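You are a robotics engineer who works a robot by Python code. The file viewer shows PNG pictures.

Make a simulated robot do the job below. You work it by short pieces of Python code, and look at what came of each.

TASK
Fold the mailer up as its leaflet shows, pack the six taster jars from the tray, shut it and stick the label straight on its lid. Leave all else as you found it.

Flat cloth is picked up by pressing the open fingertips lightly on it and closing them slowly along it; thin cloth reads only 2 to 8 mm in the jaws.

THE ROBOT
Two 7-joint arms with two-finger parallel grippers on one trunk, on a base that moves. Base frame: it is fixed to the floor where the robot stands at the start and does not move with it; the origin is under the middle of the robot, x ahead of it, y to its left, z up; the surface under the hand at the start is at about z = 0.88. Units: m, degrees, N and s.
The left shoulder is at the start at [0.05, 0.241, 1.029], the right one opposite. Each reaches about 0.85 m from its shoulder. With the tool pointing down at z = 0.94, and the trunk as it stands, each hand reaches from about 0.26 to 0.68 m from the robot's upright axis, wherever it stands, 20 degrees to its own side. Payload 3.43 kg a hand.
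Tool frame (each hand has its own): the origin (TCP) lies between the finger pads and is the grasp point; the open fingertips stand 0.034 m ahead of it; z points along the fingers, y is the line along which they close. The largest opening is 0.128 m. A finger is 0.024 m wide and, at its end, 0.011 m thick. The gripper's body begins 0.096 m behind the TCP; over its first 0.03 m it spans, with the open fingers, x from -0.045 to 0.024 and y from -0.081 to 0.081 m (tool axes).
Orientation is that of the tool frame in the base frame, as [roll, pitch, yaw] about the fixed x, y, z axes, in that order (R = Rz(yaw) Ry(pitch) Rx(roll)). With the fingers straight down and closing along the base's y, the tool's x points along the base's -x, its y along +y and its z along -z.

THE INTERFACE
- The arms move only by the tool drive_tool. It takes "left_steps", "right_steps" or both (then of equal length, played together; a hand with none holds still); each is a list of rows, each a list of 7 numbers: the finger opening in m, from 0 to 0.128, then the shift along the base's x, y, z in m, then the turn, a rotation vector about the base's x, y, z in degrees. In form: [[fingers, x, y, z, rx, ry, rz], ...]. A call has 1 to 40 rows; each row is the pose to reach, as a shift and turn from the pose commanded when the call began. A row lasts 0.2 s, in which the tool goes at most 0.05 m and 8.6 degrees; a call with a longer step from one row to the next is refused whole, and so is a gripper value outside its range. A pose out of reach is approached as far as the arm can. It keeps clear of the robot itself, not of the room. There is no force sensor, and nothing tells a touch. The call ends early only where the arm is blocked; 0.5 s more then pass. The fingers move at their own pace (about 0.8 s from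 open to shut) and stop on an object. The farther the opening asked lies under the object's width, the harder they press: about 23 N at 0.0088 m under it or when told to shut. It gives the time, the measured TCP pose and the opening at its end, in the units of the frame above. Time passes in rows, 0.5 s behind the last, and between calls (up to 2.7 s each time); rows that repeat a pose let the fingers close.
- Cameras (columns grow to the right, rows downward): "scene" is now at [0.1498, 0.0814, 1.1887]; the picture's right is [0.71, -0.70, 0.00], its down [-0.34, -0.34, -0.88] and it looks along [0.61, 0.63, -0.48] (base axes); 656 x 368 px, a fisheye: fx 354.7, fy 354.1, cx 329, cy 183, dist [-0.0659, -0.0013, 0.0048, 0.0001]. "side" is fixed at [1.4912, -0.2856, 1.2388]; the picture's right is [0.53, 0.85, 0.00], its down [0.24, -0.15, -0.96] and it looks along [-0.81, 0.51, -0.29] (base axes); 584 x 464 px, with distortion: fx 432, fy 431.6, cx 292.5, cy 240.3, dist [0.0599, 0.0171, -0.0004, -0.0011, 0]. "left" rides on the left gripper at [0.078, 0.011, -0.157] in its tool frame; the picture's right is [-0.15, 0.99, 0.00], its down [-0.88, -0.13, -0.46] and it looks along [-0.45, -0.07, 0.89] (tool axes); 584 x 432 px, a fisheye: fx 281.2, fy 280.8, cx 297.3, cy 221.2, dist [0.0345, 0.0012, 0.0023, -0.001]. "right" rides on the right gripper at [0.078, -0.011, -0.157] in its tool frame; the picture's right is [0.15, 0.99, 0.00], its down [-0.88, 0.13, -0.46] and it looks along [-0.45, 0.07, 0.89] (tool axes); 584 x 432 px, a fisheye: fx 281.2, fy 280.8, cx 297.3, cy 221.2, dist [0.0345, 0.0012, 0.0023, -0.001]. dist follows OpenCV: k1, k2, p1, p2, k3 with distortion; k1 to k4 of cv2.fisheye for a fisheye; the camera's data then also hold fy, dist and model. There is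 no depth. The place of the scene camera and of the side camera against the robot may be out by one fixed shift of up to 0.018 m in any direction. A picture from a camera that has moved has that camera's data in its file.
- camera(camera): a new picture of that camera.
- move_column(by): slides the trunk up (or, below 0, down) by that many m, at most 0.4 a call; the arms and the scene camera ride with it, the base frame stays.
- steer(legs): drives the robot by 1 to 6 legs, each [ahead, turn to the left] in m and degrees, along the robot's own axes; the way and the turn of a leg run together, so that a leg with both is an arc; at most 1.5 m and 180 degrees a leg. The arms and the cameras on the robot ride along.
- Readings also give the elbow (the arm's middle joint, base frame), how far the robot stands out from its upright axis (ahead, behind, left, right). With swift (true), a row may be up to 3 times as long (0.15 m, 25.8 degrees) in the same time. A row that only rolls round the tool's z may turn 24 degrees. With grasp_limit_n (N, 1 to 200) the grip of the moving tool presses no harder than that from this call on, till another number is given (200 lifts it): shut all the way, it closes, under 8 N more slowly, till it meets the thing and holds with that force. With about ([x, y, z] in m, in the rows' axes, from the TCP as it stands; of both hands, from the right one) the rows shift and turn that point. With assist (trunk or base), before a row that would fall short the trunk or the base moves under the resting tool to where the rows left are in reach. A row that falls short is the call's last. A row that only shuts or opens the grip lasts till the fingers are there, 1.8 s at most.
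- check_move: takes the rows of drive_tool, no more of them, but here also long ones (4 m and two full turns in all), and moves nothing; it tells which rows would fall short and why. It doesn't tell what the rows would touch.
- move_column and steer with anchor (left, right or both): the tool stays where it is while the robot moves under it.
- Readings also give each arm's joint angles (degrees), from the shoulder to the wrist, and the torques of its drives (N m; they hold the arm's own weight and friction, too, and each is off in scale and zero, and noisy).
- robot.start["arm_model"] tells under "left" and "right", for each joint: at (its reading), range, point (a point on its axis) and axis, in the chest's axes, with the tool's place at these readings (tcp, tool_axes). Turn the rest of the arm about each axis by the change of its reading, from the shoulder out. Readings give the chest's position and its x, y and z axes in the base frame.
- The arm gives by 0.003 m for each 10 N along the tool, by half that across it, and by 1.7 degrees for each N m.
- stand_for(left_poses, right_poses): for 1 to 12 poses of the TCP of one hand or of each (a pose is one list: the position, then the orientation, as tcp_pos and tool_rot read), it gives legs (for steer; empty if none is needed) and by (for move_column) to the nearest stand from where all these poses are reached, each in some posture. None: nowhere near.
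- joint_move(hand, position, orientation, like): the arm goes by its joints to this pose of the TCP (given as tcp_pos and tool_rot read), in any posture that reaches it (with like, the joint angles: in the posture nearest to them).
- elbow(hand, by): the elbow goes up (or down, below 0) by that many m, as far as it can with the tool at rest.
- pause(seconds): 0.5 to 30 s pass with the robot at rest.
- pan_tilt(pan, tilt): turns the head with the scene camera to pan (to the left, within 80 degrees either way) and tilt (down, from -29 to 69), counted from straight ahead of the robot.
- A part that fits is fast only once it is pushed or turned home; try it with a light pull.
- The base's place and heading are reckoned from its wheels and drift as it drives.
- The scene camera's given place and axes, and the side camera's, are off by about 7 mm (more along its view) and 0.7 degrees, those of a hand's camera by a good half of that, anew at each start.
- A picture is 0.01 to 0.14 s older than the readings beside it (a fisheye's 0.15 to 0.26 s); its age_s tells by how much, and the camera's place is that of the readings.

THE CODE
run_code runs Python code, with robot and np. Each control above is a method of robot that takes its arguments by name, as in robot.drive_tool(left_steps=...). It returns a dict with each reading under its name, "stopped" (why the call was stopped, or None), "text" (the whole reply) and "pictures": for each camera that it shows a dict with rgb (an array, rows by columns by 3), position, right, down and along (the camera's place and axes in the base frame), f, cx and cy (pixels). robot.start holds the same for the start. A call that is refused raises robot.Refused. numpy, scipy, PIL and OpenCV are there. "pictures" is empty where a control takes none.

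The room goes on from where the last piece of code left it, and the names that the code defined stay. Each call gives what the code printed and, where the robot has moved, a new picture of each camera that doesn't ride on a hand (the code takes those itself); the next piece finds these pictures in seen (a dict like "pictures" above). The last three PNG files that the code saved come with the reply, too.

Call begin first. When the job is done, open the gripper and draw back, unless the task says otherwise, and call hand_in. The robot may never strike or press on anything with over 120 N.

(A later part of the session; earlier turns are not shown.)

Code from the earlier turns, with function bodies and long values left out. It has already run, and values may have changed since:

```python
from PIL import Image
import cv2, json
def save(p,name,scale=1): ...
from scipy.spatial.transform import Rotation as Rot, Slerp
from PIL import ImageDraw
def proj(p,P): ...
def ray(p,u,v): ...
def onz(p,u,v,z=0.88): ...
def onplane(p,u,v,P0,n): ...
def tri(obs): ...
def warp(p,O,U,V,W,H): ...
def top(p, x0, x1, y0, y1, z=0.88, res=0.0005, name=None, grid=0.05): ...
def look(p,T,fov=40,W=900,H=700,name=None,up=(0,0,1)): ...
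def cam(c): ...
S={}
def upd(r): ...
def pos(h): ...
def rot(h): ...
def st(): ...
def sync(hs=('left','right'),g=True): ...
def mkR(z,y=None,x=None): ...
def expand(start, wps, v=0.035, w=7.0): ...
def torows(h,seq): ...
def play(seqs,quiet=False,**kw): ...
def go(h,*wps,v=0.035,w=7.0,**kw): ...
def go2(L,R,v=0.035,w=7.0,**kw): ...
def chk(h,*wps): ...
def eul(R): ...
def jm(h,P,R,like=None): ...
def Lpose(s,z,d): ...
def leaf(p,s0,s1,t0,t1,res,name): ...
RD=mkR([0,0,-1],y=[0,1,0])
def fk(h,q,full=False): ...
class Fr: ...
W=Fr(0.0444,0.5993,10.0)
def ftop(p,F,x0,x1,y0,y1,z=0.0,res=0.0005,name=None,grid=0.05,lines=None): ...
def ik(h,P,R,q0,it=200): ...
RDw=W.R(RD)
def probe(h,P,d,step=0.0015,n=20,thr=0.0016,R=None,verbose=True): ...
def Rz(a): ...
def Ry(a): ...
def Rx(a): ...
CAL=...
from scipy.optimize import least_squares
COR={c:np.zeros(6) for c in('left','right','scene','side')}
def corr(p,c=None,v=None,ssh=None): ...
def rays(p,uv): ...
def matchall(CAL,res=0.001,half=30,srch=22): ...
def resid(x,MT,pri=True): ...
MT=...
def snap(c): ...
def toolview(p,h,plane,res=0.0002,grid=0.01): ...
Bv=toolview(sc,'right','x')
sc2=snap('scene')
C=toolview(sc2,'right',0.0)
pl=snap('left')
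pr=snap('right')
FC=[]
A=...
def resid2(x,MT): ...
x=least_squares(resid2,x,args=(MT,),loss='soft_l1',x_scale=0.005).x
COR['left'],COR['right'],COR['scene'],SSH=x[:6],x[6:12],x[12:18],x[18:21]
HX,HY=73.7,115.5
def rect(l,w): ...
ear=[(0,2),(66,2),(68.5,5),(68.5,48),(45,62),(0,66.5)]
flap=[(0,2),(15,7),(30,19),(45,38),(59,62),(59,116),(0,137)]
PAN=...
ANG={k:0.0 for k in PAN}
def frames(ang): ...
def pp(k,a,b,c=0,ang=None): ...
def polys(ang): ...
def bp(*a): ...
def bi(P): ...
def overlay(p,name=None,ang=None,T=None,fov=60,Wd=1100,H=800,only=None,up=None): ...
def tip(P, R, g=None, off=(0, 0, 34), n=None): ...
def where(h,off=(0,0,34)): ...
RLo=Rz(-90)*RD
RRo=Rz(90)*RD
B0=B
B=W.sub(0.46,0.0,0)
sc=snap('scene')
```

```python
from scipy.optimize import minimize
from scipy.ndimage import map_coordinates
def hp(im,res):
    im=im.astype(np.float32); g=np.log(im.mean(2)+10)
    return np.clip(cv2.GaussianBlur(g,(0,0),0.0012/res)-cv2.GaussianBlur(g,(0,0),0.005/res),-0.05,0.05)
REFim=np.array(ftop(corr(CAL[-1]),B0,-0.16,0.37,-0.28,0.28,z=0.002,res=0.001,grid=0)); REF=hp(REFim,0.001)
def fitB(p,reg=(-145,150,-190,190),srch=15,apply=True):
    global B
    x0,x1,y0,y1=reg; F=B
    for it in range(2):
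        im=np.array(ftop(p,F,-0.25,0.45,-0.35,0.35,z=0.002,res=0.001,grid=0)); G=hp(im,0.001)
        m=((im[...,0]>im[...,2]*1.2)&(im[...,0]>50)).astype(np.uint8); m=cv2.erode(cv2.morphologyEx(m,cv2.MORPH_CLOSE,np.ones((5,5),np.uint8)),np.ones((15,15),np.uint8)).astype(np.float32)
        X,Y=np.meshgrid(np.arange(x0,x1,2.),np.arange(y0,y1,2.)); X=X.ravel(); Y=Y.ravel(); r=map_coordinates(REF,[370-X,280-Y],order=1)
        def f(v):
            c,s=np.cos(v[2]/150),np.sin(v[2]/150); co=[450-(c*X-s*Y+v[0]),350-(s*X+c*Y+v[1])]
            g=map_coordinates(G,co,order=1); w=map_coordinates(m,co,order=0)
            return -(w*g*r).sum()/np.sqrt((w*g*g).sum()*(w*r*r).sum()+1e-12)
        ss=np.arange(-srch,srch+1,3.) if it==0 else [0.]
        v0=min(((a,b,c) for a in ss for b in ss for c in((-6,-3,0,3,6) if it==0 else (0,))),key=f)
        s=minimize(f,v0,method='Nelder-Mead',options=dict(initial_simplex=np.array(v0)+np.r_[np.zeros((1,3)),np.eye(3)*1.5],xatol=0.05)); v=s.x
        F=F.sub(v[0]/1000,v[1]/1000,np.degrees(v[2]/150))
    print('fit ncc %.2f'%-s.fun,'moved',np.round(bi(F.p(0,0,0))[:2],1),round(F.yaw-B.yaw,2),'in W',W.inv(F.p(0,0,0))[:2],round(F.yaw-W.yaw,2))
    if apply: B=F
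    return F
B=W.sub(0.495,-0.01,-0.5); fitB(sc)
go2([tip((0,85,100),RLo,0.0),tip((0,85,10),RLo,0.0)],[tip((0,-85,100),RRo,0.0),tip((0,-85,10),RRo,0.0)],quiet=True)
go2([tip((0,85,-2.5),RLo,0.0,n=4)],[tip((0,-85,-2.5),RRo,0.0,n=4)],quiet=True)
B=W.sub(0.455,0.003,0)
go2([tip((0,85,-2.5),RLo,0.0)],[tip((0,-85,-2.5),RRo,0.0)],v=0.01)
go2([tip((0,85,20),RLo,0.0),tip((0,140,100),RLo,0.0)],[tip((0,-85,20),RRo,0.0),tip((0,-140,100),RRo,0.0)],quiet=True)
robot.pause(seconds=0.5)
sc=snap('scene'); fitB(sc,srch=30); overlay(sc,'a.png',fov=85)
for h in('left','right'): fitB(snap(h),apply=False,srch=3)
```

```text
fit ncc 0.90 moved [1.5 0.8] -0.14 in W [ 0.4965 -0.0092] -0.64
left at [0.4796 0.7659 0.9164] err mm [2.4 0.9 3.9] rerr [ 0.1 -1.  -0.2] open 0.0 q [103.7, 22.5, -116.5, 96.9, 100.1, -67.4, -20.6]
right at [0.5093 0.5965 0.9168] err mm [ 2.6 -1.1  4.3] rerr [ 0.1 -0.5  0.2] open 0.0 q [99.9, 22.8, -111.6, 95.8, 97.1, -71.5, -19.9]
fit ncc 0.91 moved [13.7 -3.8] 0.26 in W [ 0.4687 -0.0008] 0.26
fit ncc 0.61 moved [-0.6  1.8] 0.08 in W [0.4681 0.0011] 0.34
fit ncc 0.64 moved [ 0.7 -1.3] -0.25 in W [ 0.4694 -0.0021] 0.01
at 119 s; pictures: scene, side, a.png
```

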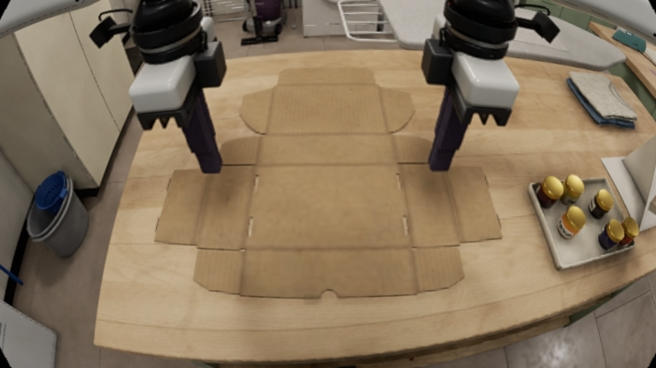

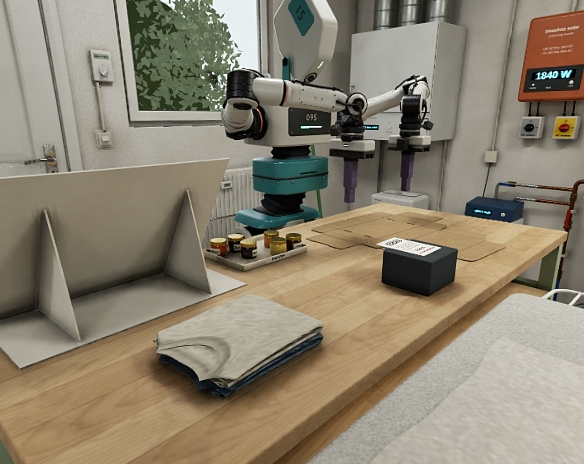

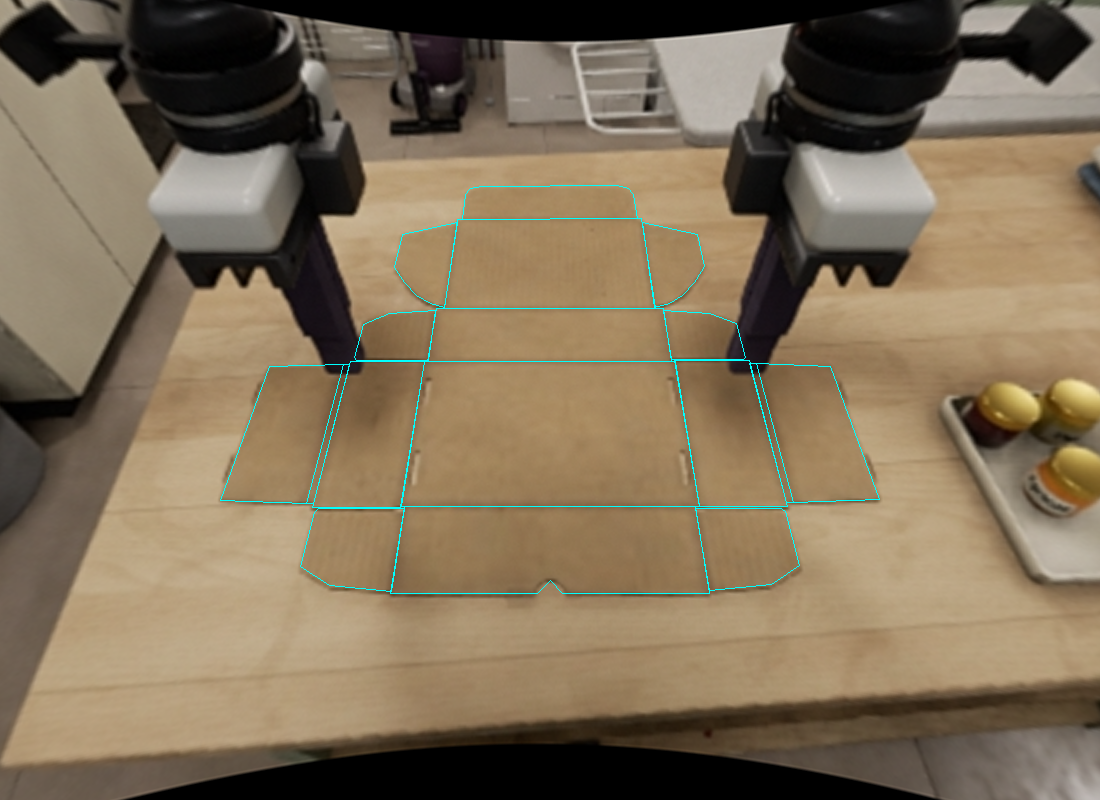

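```python
RLh=Rx(-25)*RLo
RF=Ry(-3)*RRo; PAD=(0,64,34)
go2([tip((18,45,60),RLh,0.08,(12,0,34)),tip((18,45,8),RLh,0.08,(12,0,34))],[tip((-152,-27,60),RF,0.128,PAD),tip((-152,-27,8),RF,0.128,PAD)])
go2([tip((18,45,-2.5),RLh,0.08,(12,0,34),n=4)],[tip((-152,-27,-0.7),RF,0.128,PAD,n=4)])
print(where('left',(12,0,34)),where('right',PAD))
go('right',tip((-138.5,-27,-0.7),RF,0.128,PAD,n=5)); print(where('right',PAD))
def arcF(th,r,dz=-1.5): return (-HX-r*np.cos(np.radians(th)),-27,1+r*np.sin(np.radians(th))+dz)
go('right',*[tip(arcF(t,64.5),RF,0.128,PAD) for t in(2,4,7,10,13,16,20,24)]); print(where('right',PAD))
pr=snap('right'); sc=snap('scene'); ANG['F']=24
overlay(pr,'a.png',T=(-100,-30,0),fov=70); overlay(sc,'b.png',T=(-50,0,20),fov=60)
```

```text
left at [0.5151 0.731  0.924 ] err mm [-0.   0.1 -0.9] rerr [ 0.4  0.1 -0.2] open 0.0803 q [95.1, 31.7, -108.2, 92.9, 108.7, -53.5, -36.6]
right at [0.4226 0.6376 0.925 ] err mm [ 0.1  0.2 -1.3] rerr [-0.2 -0.2  0.2] open 0.1279 q [103.8, 16.0, -111.5, 109.8, 93.8, -69.3, 0.6]
left at [0.5142 0.7323 0.9185] err mm [-0.9  1.4  4.1] rerr [ 0.2  0.  -0.1] open 0.0803 q [94.4, 31.6, -108.3, 92.4, 108.3, -53.1, -36.8]
right at [0.4226 0.6377 0.917 ] err mm [ 0.1  0.3 -0.6] rerr [-0.1 -0.2  0.2] open 0.1279 q [102.9, 15.8, -112.1, 109.5, 92.8, -68.8, 0.7]
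[17.3198 46.7121  1.6021] [-151.6675  -27.007    -1.5195]
right at [0.4331 0.6396 0.9177] err mm [-2.6 -0.2  0.1] rerr [-0.2  0.4  0.5] open 0.1279 q [102.3, 15.8, -111.8, 106.7, 93.8, -69.3, -2.3]
[-141.3839  -27.3353   -0.1682]
right at [0.4409 0.641  0.9433] err mm [-0.6  0.2 -0.7] rerr [-0.2 -0.2  0.2] open 0.1279 q [104.5, 16.6, -109.4, 106.2, 96.3, -71.8, -3.8]
[-133.0721  -27.0858   24.7807]
at 125 s; pictures: scene, side, a.png, b.png
```

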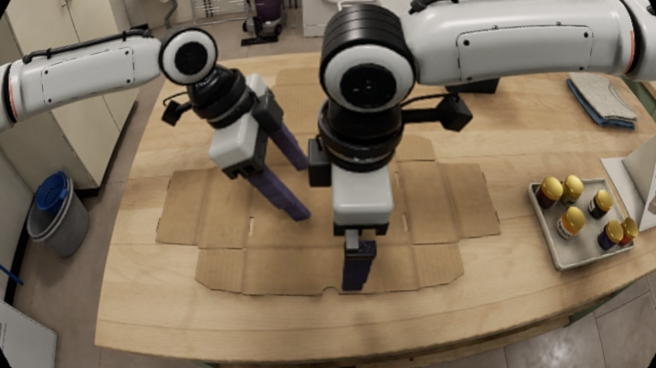

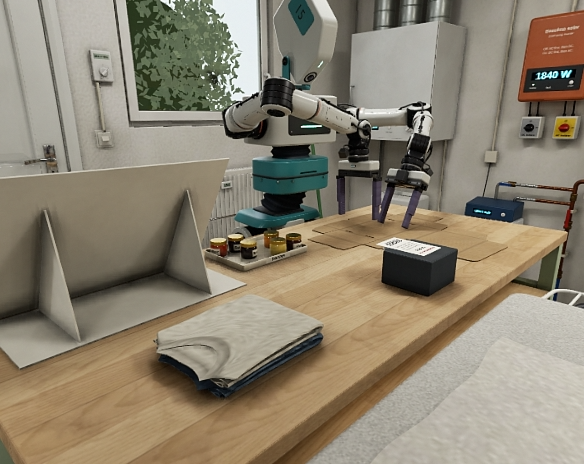

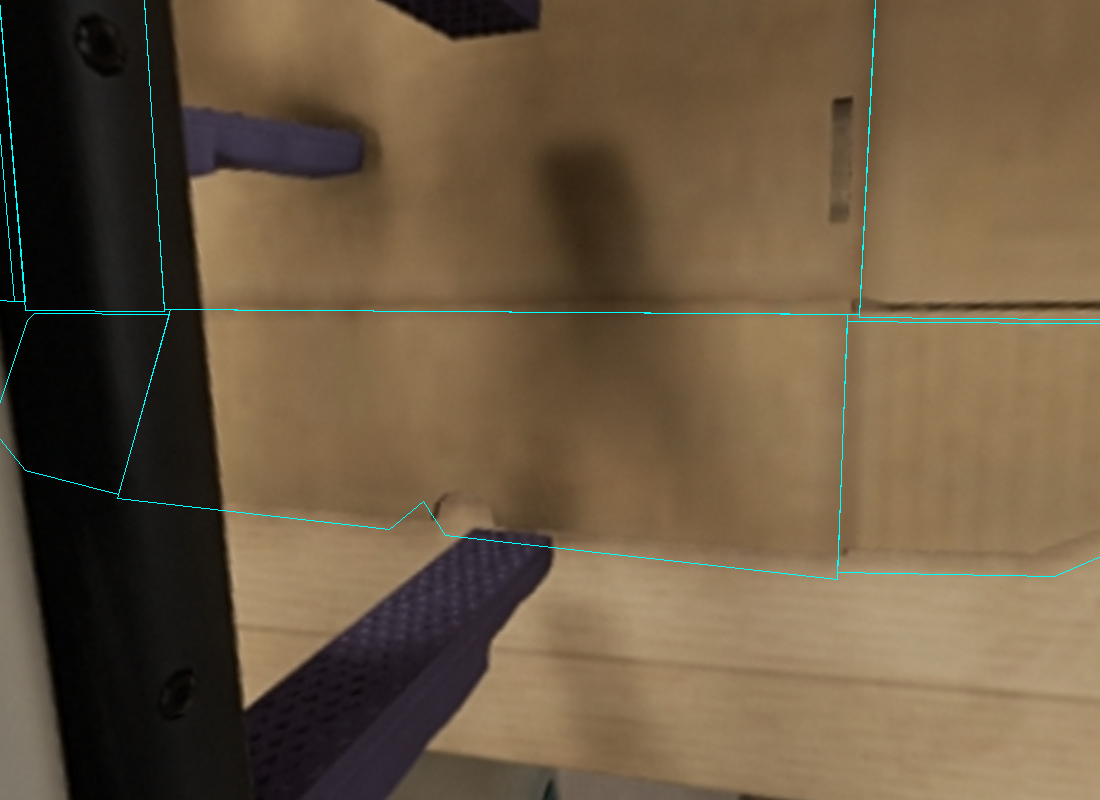

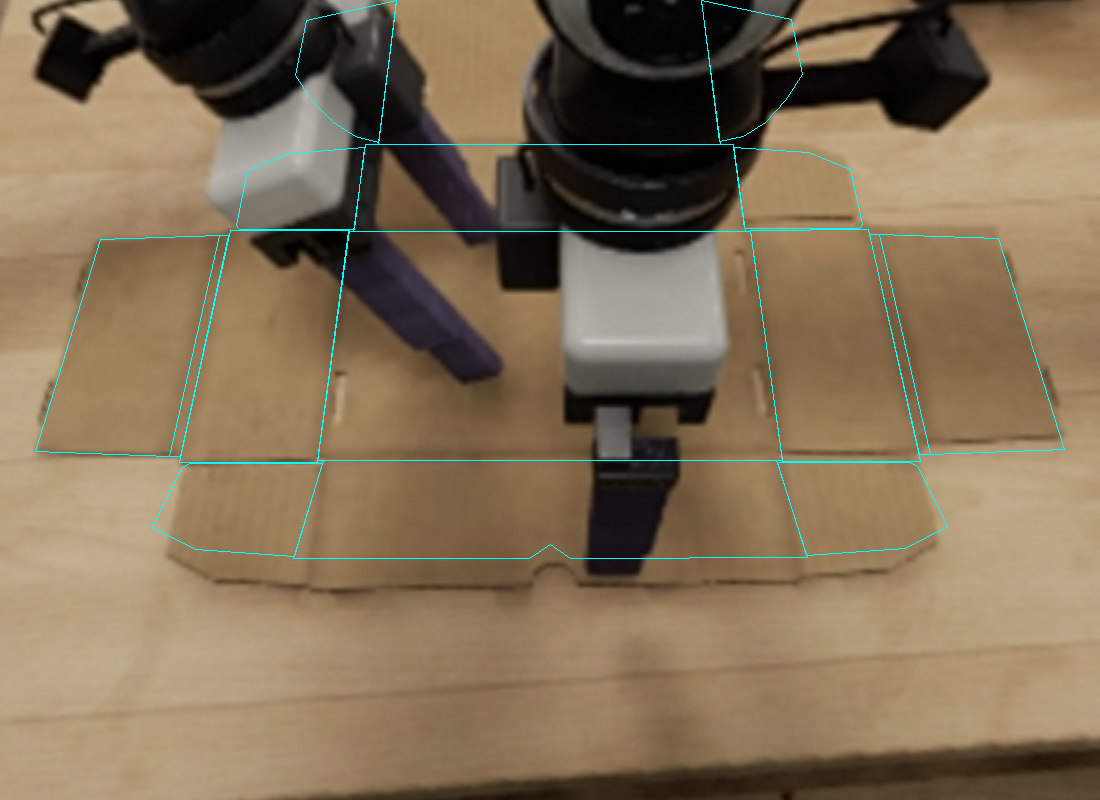

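```python
ANG['F']=0
go('right',tip((-160,-27,15),RF,0.128,PAD),quiet=True); robot.pause(seconds=0.5)
sc=snap('scene'); fitB(sc,srch=6,apply=False); fitB(snap('right'),srch=6)
go('left',tip((18,45,12),RLh,0.08,(12,0,34)),tip((18,22,12),Rx(-35)*RLo,0.08,(12,0,34)),tip((18,22,-4),Rx(-35)*RLo,0.08,(12,0,34),n=4))
fitB(snap('right'),srch=3)
y=-23
path=[(-148,-1.0),(-148,-1.0),(-145,-1),(-142,-1),(-139.5,-1),(-138,0),(-137,2.5),(-136,6),(-135,10),(-133.5,15),(-131,21),(-128.5,26)]
go('right',tip((-148,y,6),RF,0.128,PAD),*[tip((a,y,b),RF,0.128,PAD) for a,b in path]); print(where('right',PAD))
pr=snap('right'); sc=snap('scene')
overlay(pr,'a.png',T=(-100,-30,0),fov=70); overlay(sc,'b.png',T=(-50,0,20),fov=60)
```

```text
fit ncc 0.79 moved [3.9 0.1] 0.83 in W [ 0.4726 -0.0007] 1.09
fit ncc 0.61 moved [1.9 0.3] 0.69 in W [ 0.4706 -0.0005] 0.96
left at [0.5204 0.7158 0.9182] err mm [0.9 0.7 6.5] rerr [-0.1 -0.1  0.2] open 0.0802 q [89.4, 34.9, -104.6, 92.6, 112.9, -46.6, -43.2]
fit ncc 0.63 moved [ 0.9 -0.1] 0.02 in W [ 0.4715 -0.0006] 0.97
right at [0.4489 0.6452 0.9436] err mm [ 0.9 -0.2 -0.7] rerr [-0.2 -0.2  0. ] open 0.1279 q [104.4, 16.0, -109.5, 104.4, 96.8, -71.7, -5.6]
[-127.5498  -23.5237   25.0807]
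at 131 s; pictures: scene, side, a.png, b.png
```

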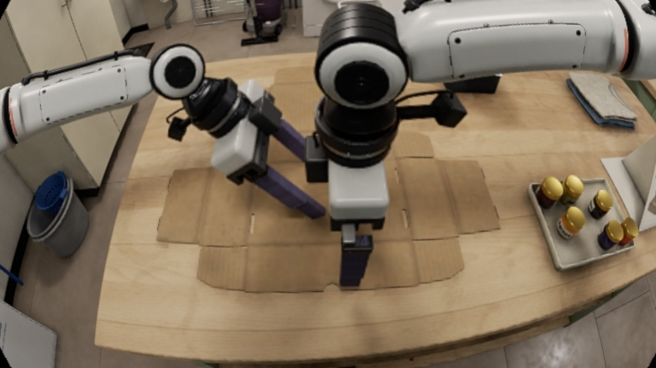

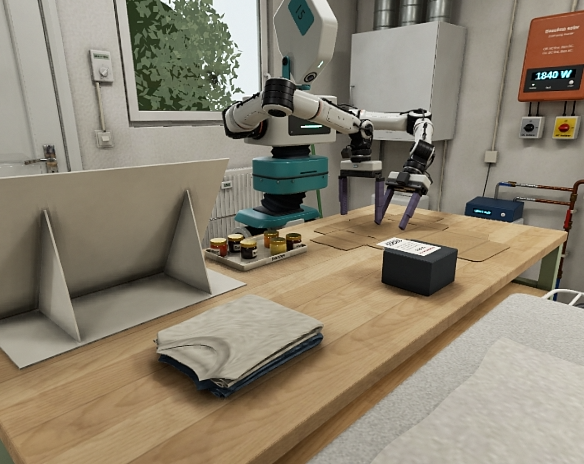

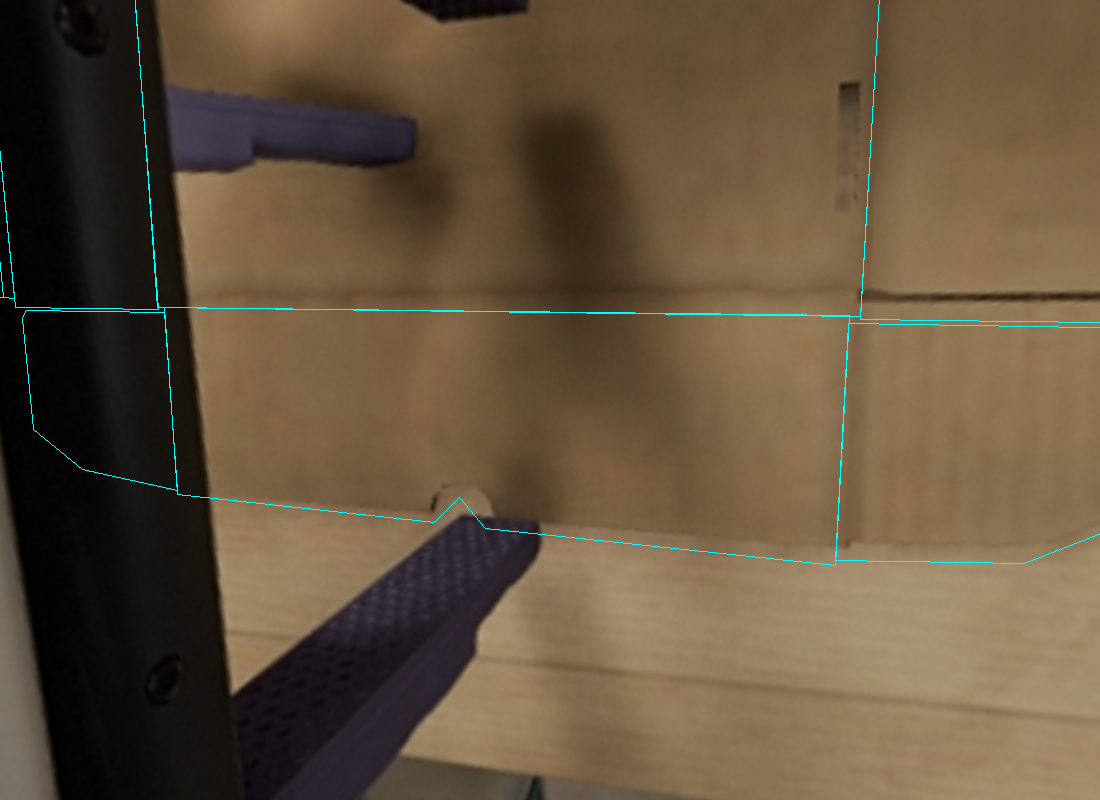

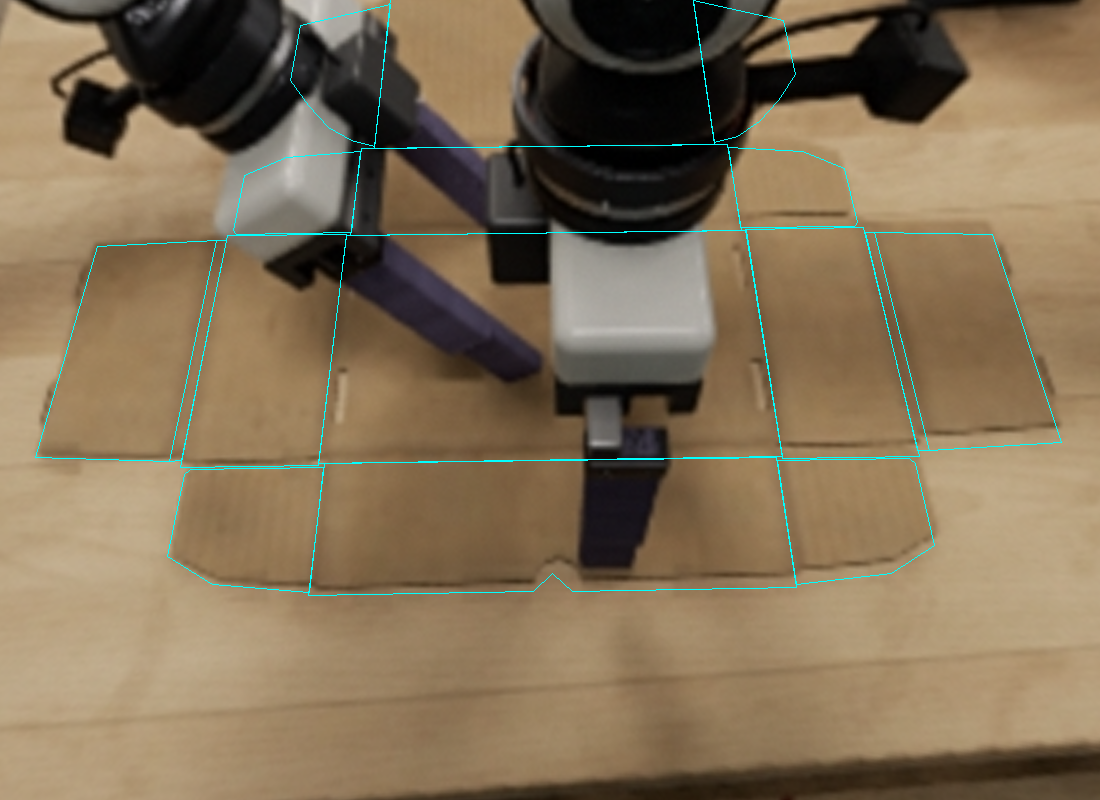

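```python
go2([tip((18,22,20),Rx(-35)*RLo,0.08,(12,0,34)),tip((0,200,110),RLo,0.0)],[tip((-128,-23,60),RF,0.128,PAD),tip((0,-200,110),RRo,0.0)])
robot.pause(seconds=0.5); sc=snap('scene'); fitB(sc,srch=9)
ftop(sc,W,0.15,0.9,-0.6,0.4,res=0.0008,name='a.png')
```

```text
left at [0.4729 0.8787 1.0258] err mm [2.2 1.7 0.8] rerr [ 0.4 -0.2  0.2] open 0.0 q [115.5, 40.6, -112.8, 99.7, 107.7, -81.7, -34.9]
right at [0.5483 0.4841 1.0248] err mm [ 1.4 -0.2 -0.2] rerr [ 0.1 -0.1  0.3] open 0.0002 q [111.5, 41.1, -108.0, 97.8, 105.5, -84.4, -37.8]
fit ncc 0.91 moved [ 6.2 -0.3] 0.89 in W [ 0.4777 -0.0007] 1.86
at 134 s; pictures: scene, side, a.png
```

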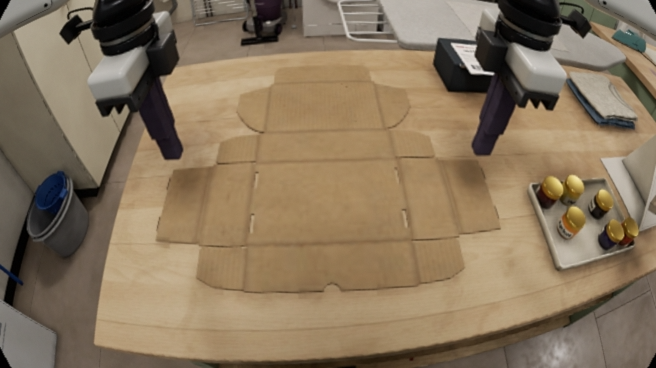

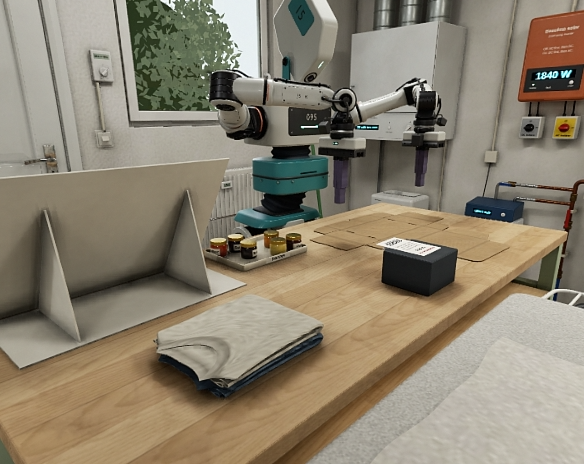

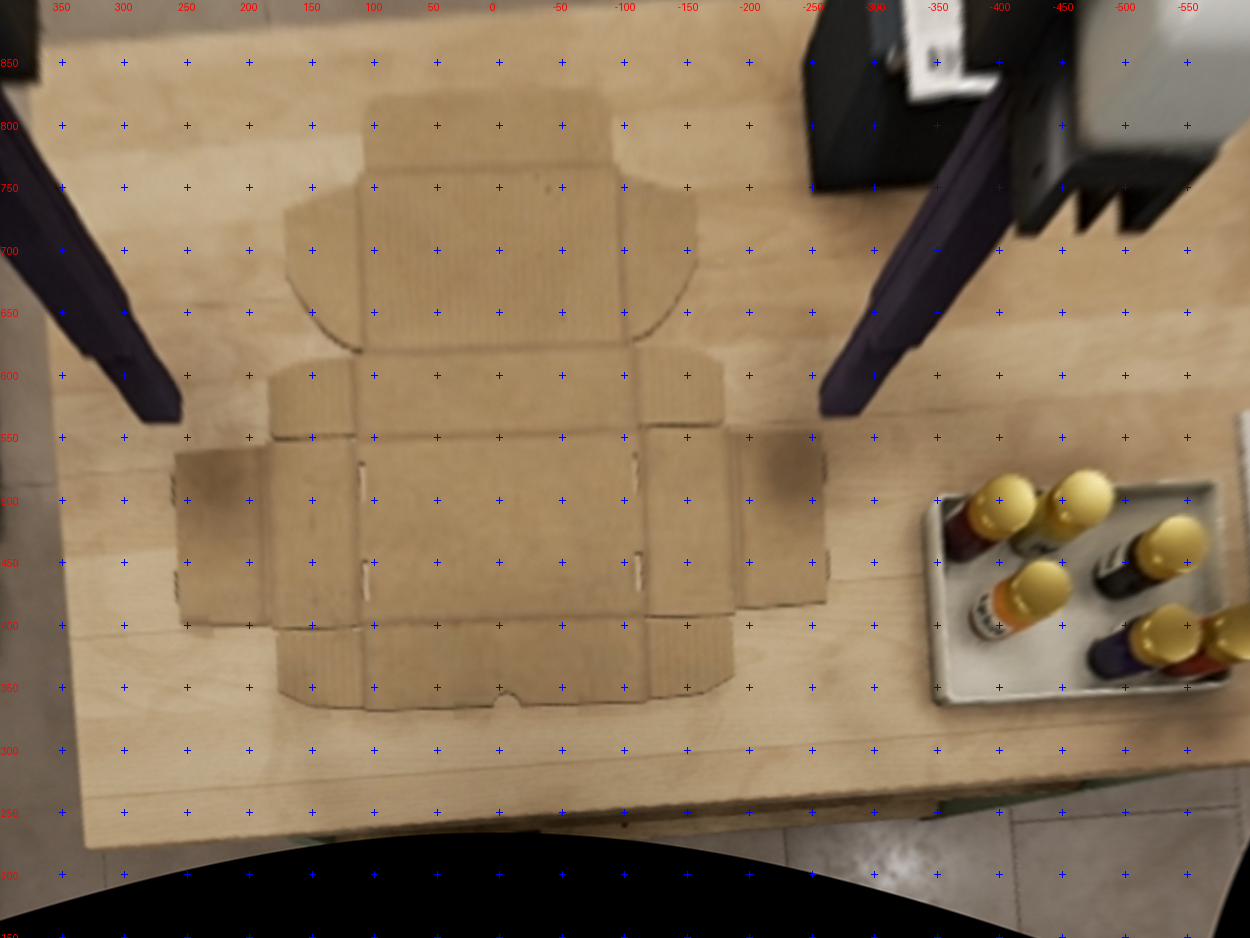

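```python
TB=W.sub(0.222,0.332,4.2)
r=upd(robot.steer(legs=[[-0.13,0],[0,4.2]])); print(r['stopped']); sync(); st()
x_,y_,h_=S['robot x, y, heading']; W=Fr(x_,y_,h_)
robot.pause(seconds=0.5); sc=snap('scene'); fitB(sc,srch=15)
ftop(sc,TB,-0.1,0.7,-0.9,0.1,res=0.0008,name='a.png'); print(TB.inv(B.p(0,0,0)),B.yaw-TB.yaw,TB.inv(W.p(0,0,0)),W.yaw-TB.yaw)
```

```text
None
left [0.3176, 0.886, 1.0254] [179.7, -0.2, 105.5] open 0.0 q [115.5, 40.6, -112.7, 99.8, 107.7, -81.7, -34.8] elb [0.0744, 1.0591, 1.2993]
right [0.4238, 0.4982, 1.0246] [-180.0, 0.1, -74.4] open 0.0002 q [111.6, 41.1, -108.0, 97.8, 105.5, -84.4, -37.7] elb [0.2927, 0.2275, 1.2841]
t 135.5 base [-0.0856, 0.5775, 14.3] chest [-0.0866, 0.5752, 1.199] stopped None
fit ncc 0.89 moved [-3.6  1.6] 0.16 in W [ 0.6041 -0.0458] -2.28
[ 0.2271 -0.3488  0.    ] -2.1757382822867513 [-0.3771 -0.3041  0.    ] 0.10000000000000142
at 136 s; pictures: scene, side, a.png
```

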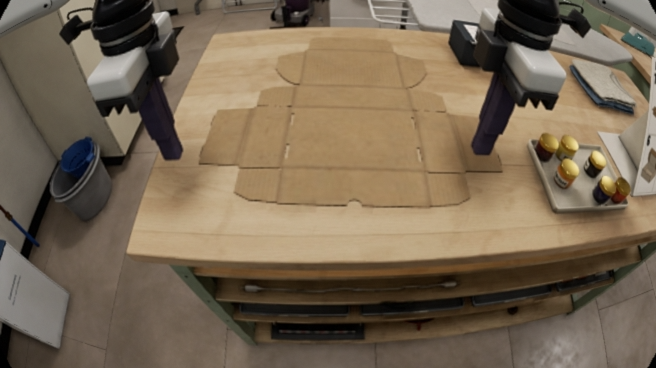

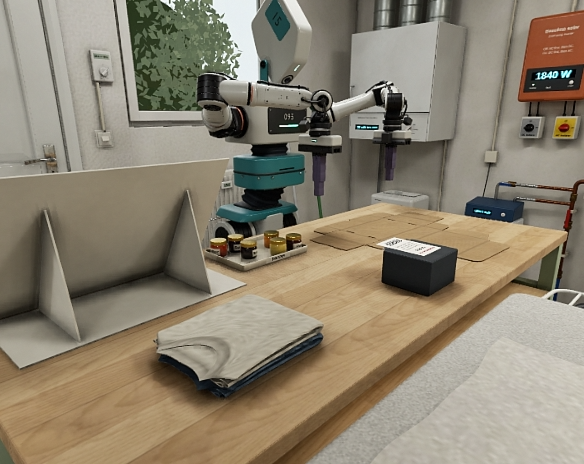

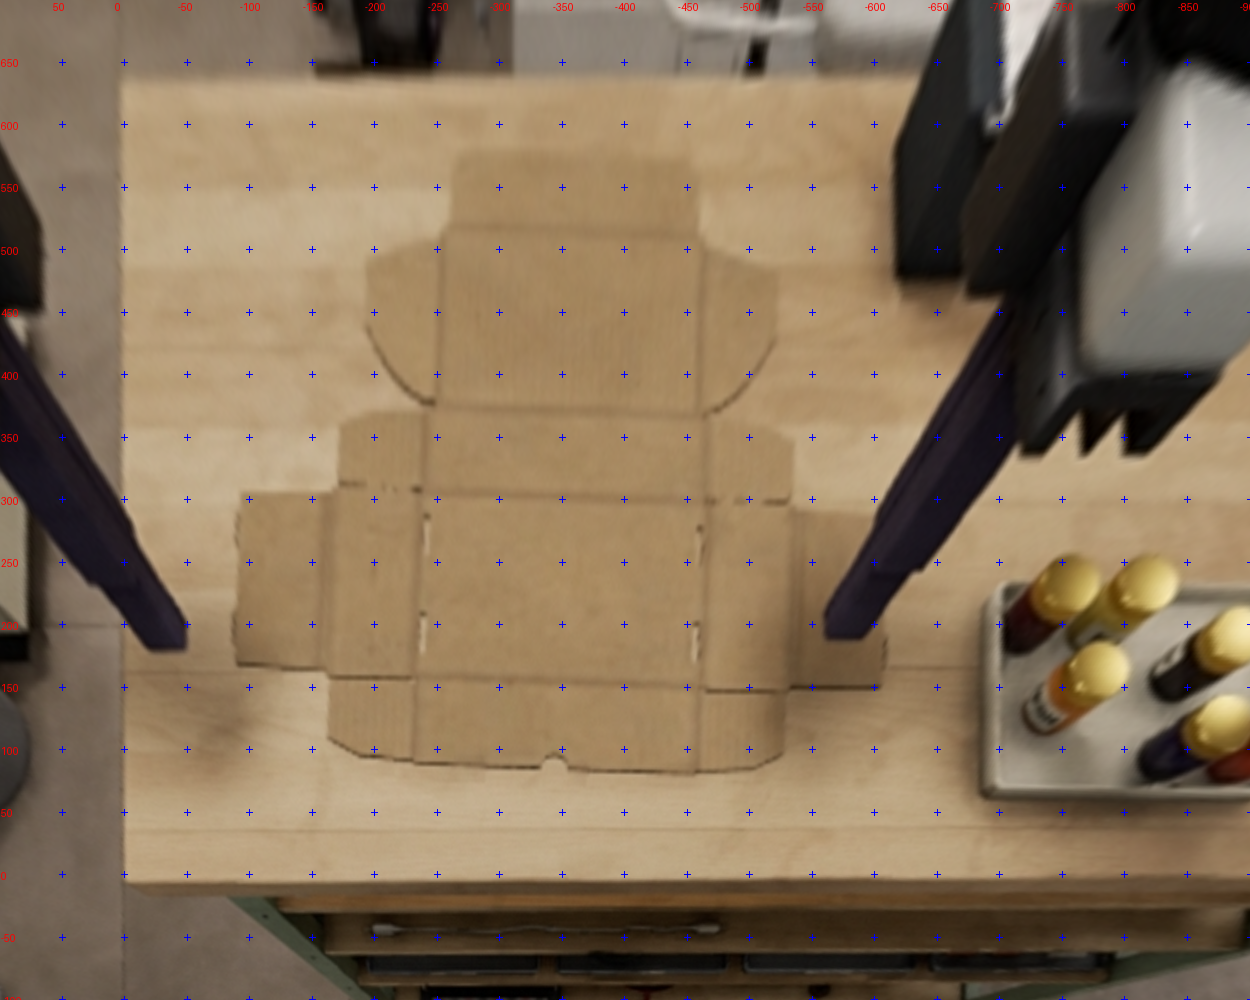

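```python
TB=TB.sub(-0.004,0.001,0)
RhL=Ry(4)*RLo; RhR=Ry(4)*RRo; oL=(0,64,34); oR=(0,-64,34)
ok=go2([tip((84,205,50),RhL,0.128,oL),tip((84,205,6),RhL,0.128,oL)],[tip((84,-202,50),RhR,0.128,oR),tip((84,-202,6),RhR,0.128,oR)])
if ok:
    go2([tip((84,205,-0.6),RhL,0.128,oL,n=3),tip((72,205,-0.6),RhL,0.128,oL,n=3)],[tip((84,-202,-0.6),RhR,0.128,oR,n=3),tip((74,-194,-0.6),RhR,0.128,oR,n=3)])
    B=TB.sub(0.078,-0.30,0)
    go2([tip((71,205,-0.6),RhL,0.128,oL)],[tip((74,-193.5,-0.6),RhR,0.128,oR)],v=0.012)
    go2([tip((78,205,10),RhL,0.128,oL),tip((78,205,100),RhL,0.128,oL)],[tip((80,-200,10),RhR,0.128,oR),tip((80,-200,100),RhR,0.128,oR)],quiet=True)
robot.pause(seconds=0.5); sc=snap('scene'); fitB(sc,srch=15,reg=(-70,150,-190,190)); overlay(sc,'a.png',fov=85)
```

```text
left at [0.4893 0.8865 0.9241] err mm [-1.1 -1.1 -1.3] rerr [-0.1 -0.   0.3] open 0.1277 q [89.1, 0.8, -107.8, 18.6, 107.7, -87.3, -75.2]
right at [0.5732 0.4896 0.9262] err mm [-2.   0.1  0.8] rerr [ 0.2 -0.4 -0.2] open 0.1278 q [91.9, 19.9, -106.8, 40.6, 105.0, -84.3, -68.3]
left at [0.4769 0.8855 0.9198] err mm [-1.8  0.4  1. ] rerr [-0.1 -0.2  0.3] open 0.1277 q [89.6, 7.1, -107.9, 32.2, 106.5, -83.7, -68.4]
right at [0.5623 0.4966 0.9188] err mm [-1.5  1.4  0. ] rerr [ 0.1 -0.4 -0.2] open 0.1278 q [90.8, 21.4, -106.5, 45.5, 103.6, -82.4, -64.9]
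left at [0.3067 0.8946 0.92  ] err mm [-2.7  0.4  1.2] rerr [ 0.1 -0.3  0.2] open 0.1277 q [100.1, 41.2, -113.1, 97.9, 98.7, -75.0, -36.6]
right at [0.4095 0.5093 0.9188] err mm [-0.6  0.7  0. ] rerr [-0.  -0.2  0. ] open 0.1278 q [97.6, 38.3, -109.7, 96.3, 97.8, -76.7, -34.3]
fit ncc 0.87 moved [-1.1  1.5] -0.17 in W [0.45   0.0059] -0.27
at 145 s; pictures: scene, side, a.png
```

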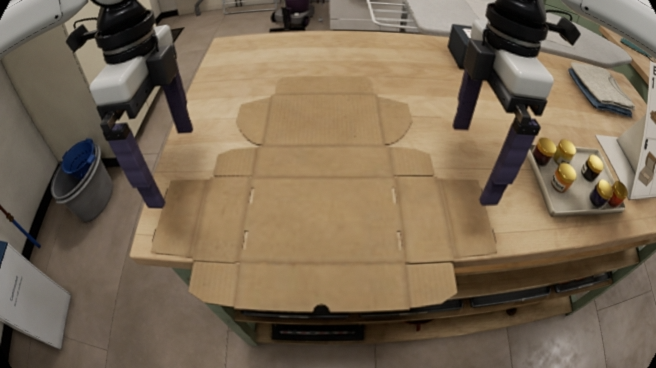

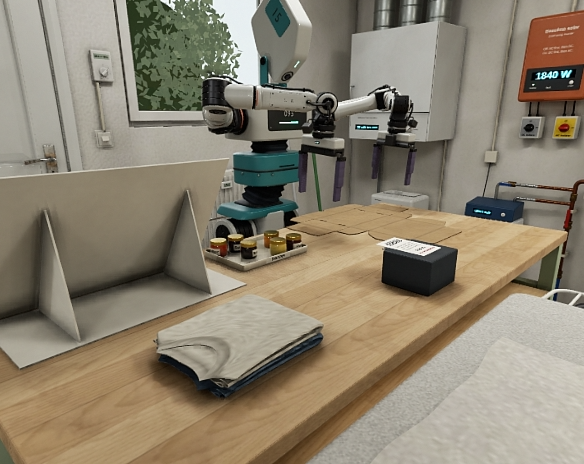

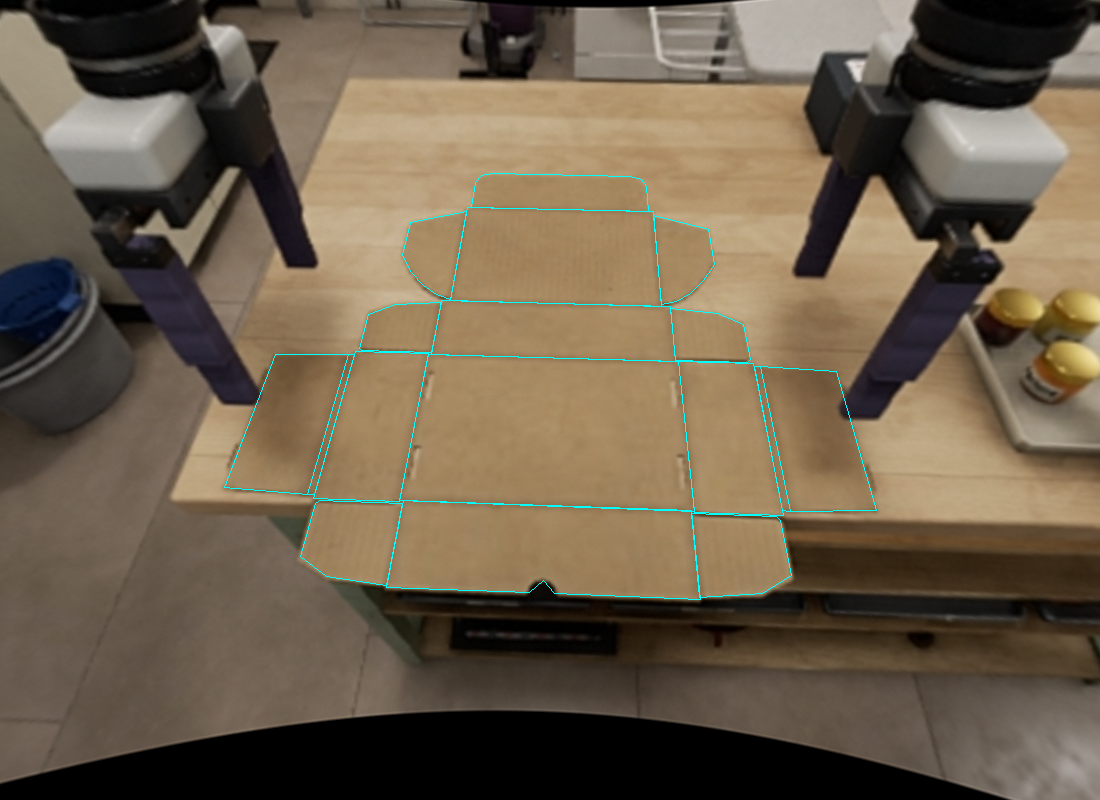

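```python
def RH(head,pitch,roll=0):
    # fingers head that way (deg from +x, to the left), pitched down; camera underneath/behind at roll 0
    return Rz(head)*Ry(-(90-pitch))*RD*Rz(roll)
def fverts(g=0.0,which=(1,-1)):
    return np.array([(x,s*(g*500+y),z) for s in which for x in(-12,12) for y,z in((0,34),(8,34),(11,30))],float)
def supp(R,n,g=0.0,which=(1,-1)):
    V=fverts(g,which); return V[np.argmax(R.apply(V)@np.array(n))]
def push(k,th,a,b,R,g=0.0,gap=0.0,ang=None,which=(1,-1),side=1,n=None):
    # fingertip on the outer (side=1) or inner (side=-1) face of panel k turned to th, at (a,b) on it
    A=dict(ang or ANG); A[k]=th; P,Rp=frames(A)[k]; nrm=Rp.apply([0,0,side]); V=fverts(g,which); c=V.mean(0); c[2]=34
    d=(R.apply(V-c)@nrm).max()
    return tip(P+Rp.apply([a,b,0])-nrm*(1+gap+d),R,g,c,n=n)
RF=RH(60,40)
chk('right',tip((-175,-100,80),RF),tip((-175,-40,-35),RF),push('F',-10,55,30,RF),push('F',90,55,30,RF),push('F',130,55,30,RF))
for th in(-10,0,45,90,130):
    w=push('F',th,55,30,RF); print(th,bi(w[0]+w[1].apply([0,0,0.034])))
```

```text
right hand would fall short: row 1, 2, 3 (row 1: joint 4 at its end (1 is at the shoulder); short by 0.071 m and 18.0 degrees; another posture of the arm reaches the last pose; with assist the robot looks for a place from which the rows are in reach)
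-10 [-125.4619  -30.      -22.176 ]
0 [-128.7     -30.      -11.7637]
45 [-125.1053  -30.       27.3765]
90 [-86.5509 -30.      56.    ]
130 [-45.4416 -30.      49.0858]
at 145 s; pictures: scene, side
```

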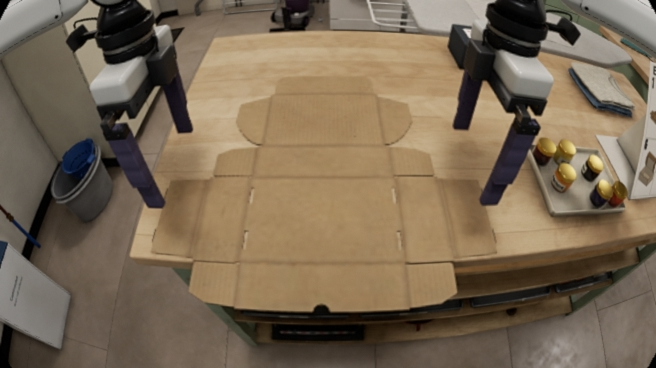

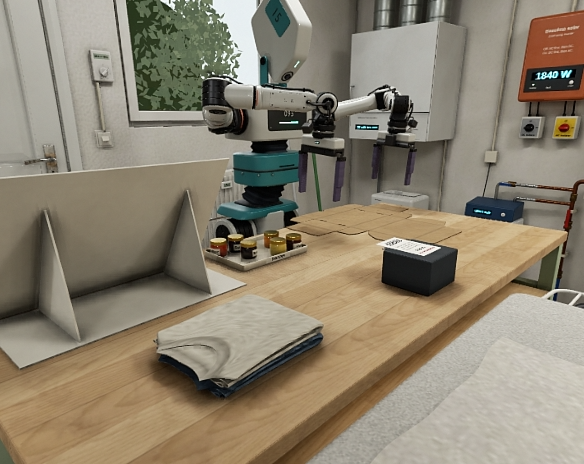

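```python
def swd(h,w):
    sh=np.array(S['chest position'])+np.array(S['chest axes']).T@np.array([0.05,0.241 if h=='left' else -0.241,0])
    return np.linalg.norm(w[0]-w[1].apply([0,0,0.236])-sh)
for hd,pt in((60,35),(65,30),(60,30),(55,25)):
    RF=RH(hd,pt); ws=[tip((-60,-120,100),RF),tip((-165,-30,20),RF),tip((-160,-30,-40),RF),tip((-135,-30,-40),RF),push('F',-10,55,30,RF),push('F',45,55,30,RF),push('F',90,55,30,RF),push('F',130,55,30,RF)]
    print(hd,pt,np.round([swd('right',w) for w in ws],3)); chk('right',*ws)
```

```text
60 35 [0.25  0.201 0.253 0.267 0.259 0.224 0.238 0.276]
right hand would fall short: row 2, 3, 6 (row 2: joint 4 at its end (1 is at the shoulder); short by 0.118 m and 0.0 degrees; another posture of the arm reaches the last pose; with assist the robot looks for a place from which the rows are in reach)
65 30 [0.273 0.222 0.275 0.288 0.281 0.244 0.258 0.294]
right hand would fall short: row 2 (row 2: joint 4 at its end (1 is at the shoulder); short by 0.05 m and 0.0 degrees; another posture of the arm reaches the last pose; with assist the robot looks for a place from which the rows are in reach)
60 30 [0.254 0.212 0.266 0.279 0.27  0.232 0.243 0.279]
right hand would fall short: row 2 (row 2: joint 4 at its end (1 is at the shoulder); short by 0.101 m and 0.0 degrees; another posture of the arm reaches the last pose; with assist the robot looks for a place from which the rows are in reach)
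55 25 [0.242 0.219 0.275 0.286 0.275 0.233 0.239 0.272]
right hand would fall short: row 2 (row 2: joint 4 at its end (1 is at the shoulder); short by 0.127 m and 0.0 degrees; another posture of the arm reaches the last pose; with assist the robot looks for a place from which the rows are in reach)
at 145 s; pictures: scene, side
```

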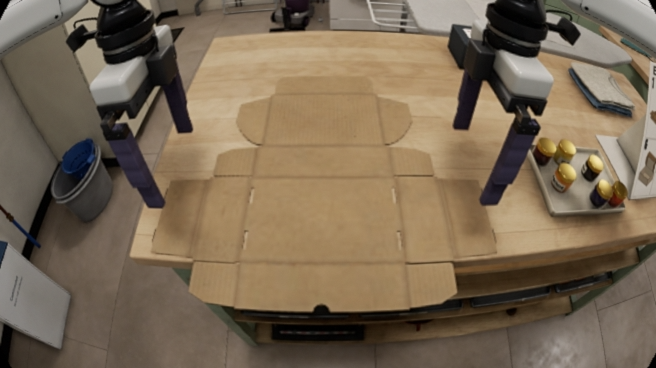

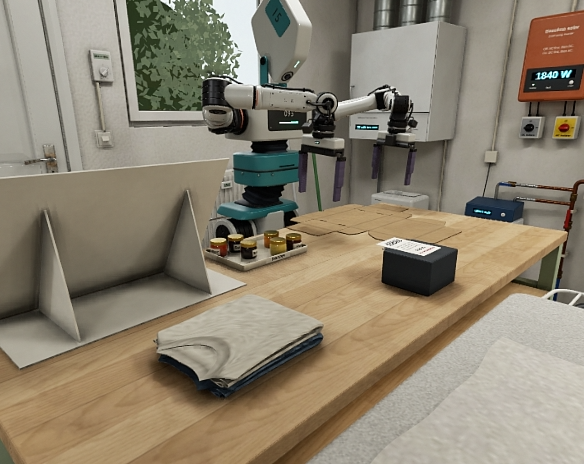

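```python
def drive(legs,**kw):
    global W
    r=upd(robot.steer(legs=legs,**kw)); sync(g=False); x_,y_,h_=S['robot x, y, heading']; W=Fr(x_,y_,h_); print('base',S['robot x, y, heading'],r['stopped'])
def refit(**kw):
    global TB
    robot.pause(seconds=0.5); Bo=B; sc=snap('scene'); fitB(sc,**kw); return sc,Bo
def carryTB(Bo):
    global TB
    o=Bo.inv(TB.p(0,0,0)); TB=B.sub(o[0],o[1],TB.yaw-Bo.yaw)
drive([[-0.07,0]]); sc,Bo=refit(srch=9,reg=(-70,150,-190,190)); carryTB(Bo)
RF=RH(58,30); RLh=Rx(-20)*RLo
wsR=[tip((-60,-120,100),RF,0.0),tip((-172,-30,30),RF),tip((-168,-30,-36),RF),tip((-135,-30,-36),RF)]
chk('right',*wsR,push('F',-10,55,30,RF),push('F',45,55,30,RF),push('F',90,55,30,RF),push('F',130,55,30,RF))
chk('left',tip((25,30,50),RLh,0.06,(12,0,34)),tip((25,30,-3),RLh,0.06,(12,0,34)))
```

```text
base [-0.1548, 0.5575, 14.3] None
fit ncc 0.89 moved [-1.  -0.2] 0.03 in W [0.5209 0.008 ] -0.24
every row is in reach
every row is in reach
at 147 s; pictures: scene, side
```

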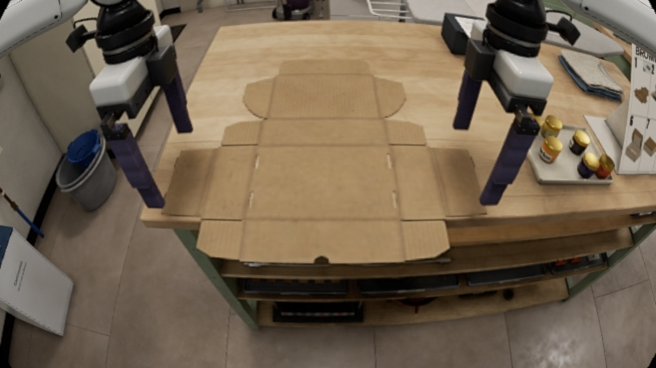

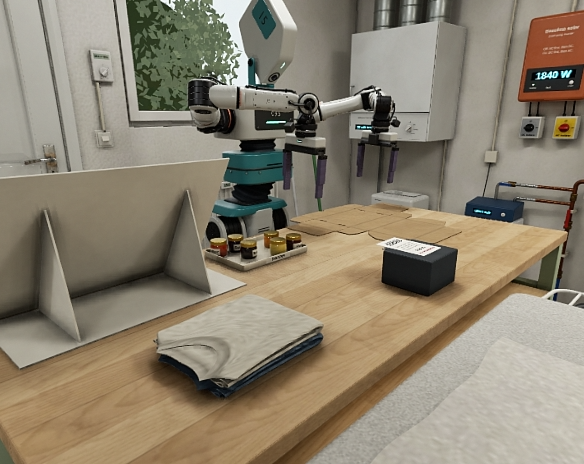

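```python
go2([tip((25,30,50),RLh,0.06,(12,0,34)),tip((25,30,8),RLh,0.06,(12,0,34)),tip((25,30,-3),RLh,0.06,(12,0,34),n=4)],wsR[:3])
go('right',wsR[3],*[push('F',t,55,30,RF) for t in range(-20,91,10)],v=0.012)
ANG['F']=90; robot.pause(seconds=0.5)
sc=snap('scene'); overlay(sc,'a.png',fov=70)
go('right',push('F',70,55,30,RF),push('F',50,55,30,RF),push('F',30,55,30,RF),tip((-170,-60,10),RF),v=0.012); robot.pause(seconds=0.5)
pl=snap('left'); sc=snap('scene'); overlay(sc,'b.png',fov=70); overlay(pl,'c.png',T=(-60,100,20),fov=80)
```

```text
left at [0.3643 0.7288 0.919 ] err mm [-0.6 -0.6  4.9] rerr [-0.3 -0.1  0.2] open 0.0599 q [88.3, 20.8, -100.7, 71.8, 106.1, -63.6, -43.8]
right at [0.1812 0.596  0.8618] err mm [-2.1  0.  -0.2] rerr [0.1 0.1 0.1] open 0.0 q [31.1, 59.1, -82.8, 130.2, -2.9, -23.6, 47.9]
right at [0.2617 0.6155 0.9538] err mm [-1.7 -0.5 -0.2] rerr [-0.2  0.4  0.1] open 0.0 q [63.9, 58.9, -92.1, 129.5, 31.4, -24.9, 38.2]
right at [0.1893 0.5659 0.9058] err mm [ 0.7 -0.5 -2.2] rerr [0.2 0.  0. ] open 0.0 q [38.5, 68.8, -84.7, 137.8, 4.9, -21.9, 46.5]
at 159 s; pictures: scene, side, a.png, b.png, c.png
```

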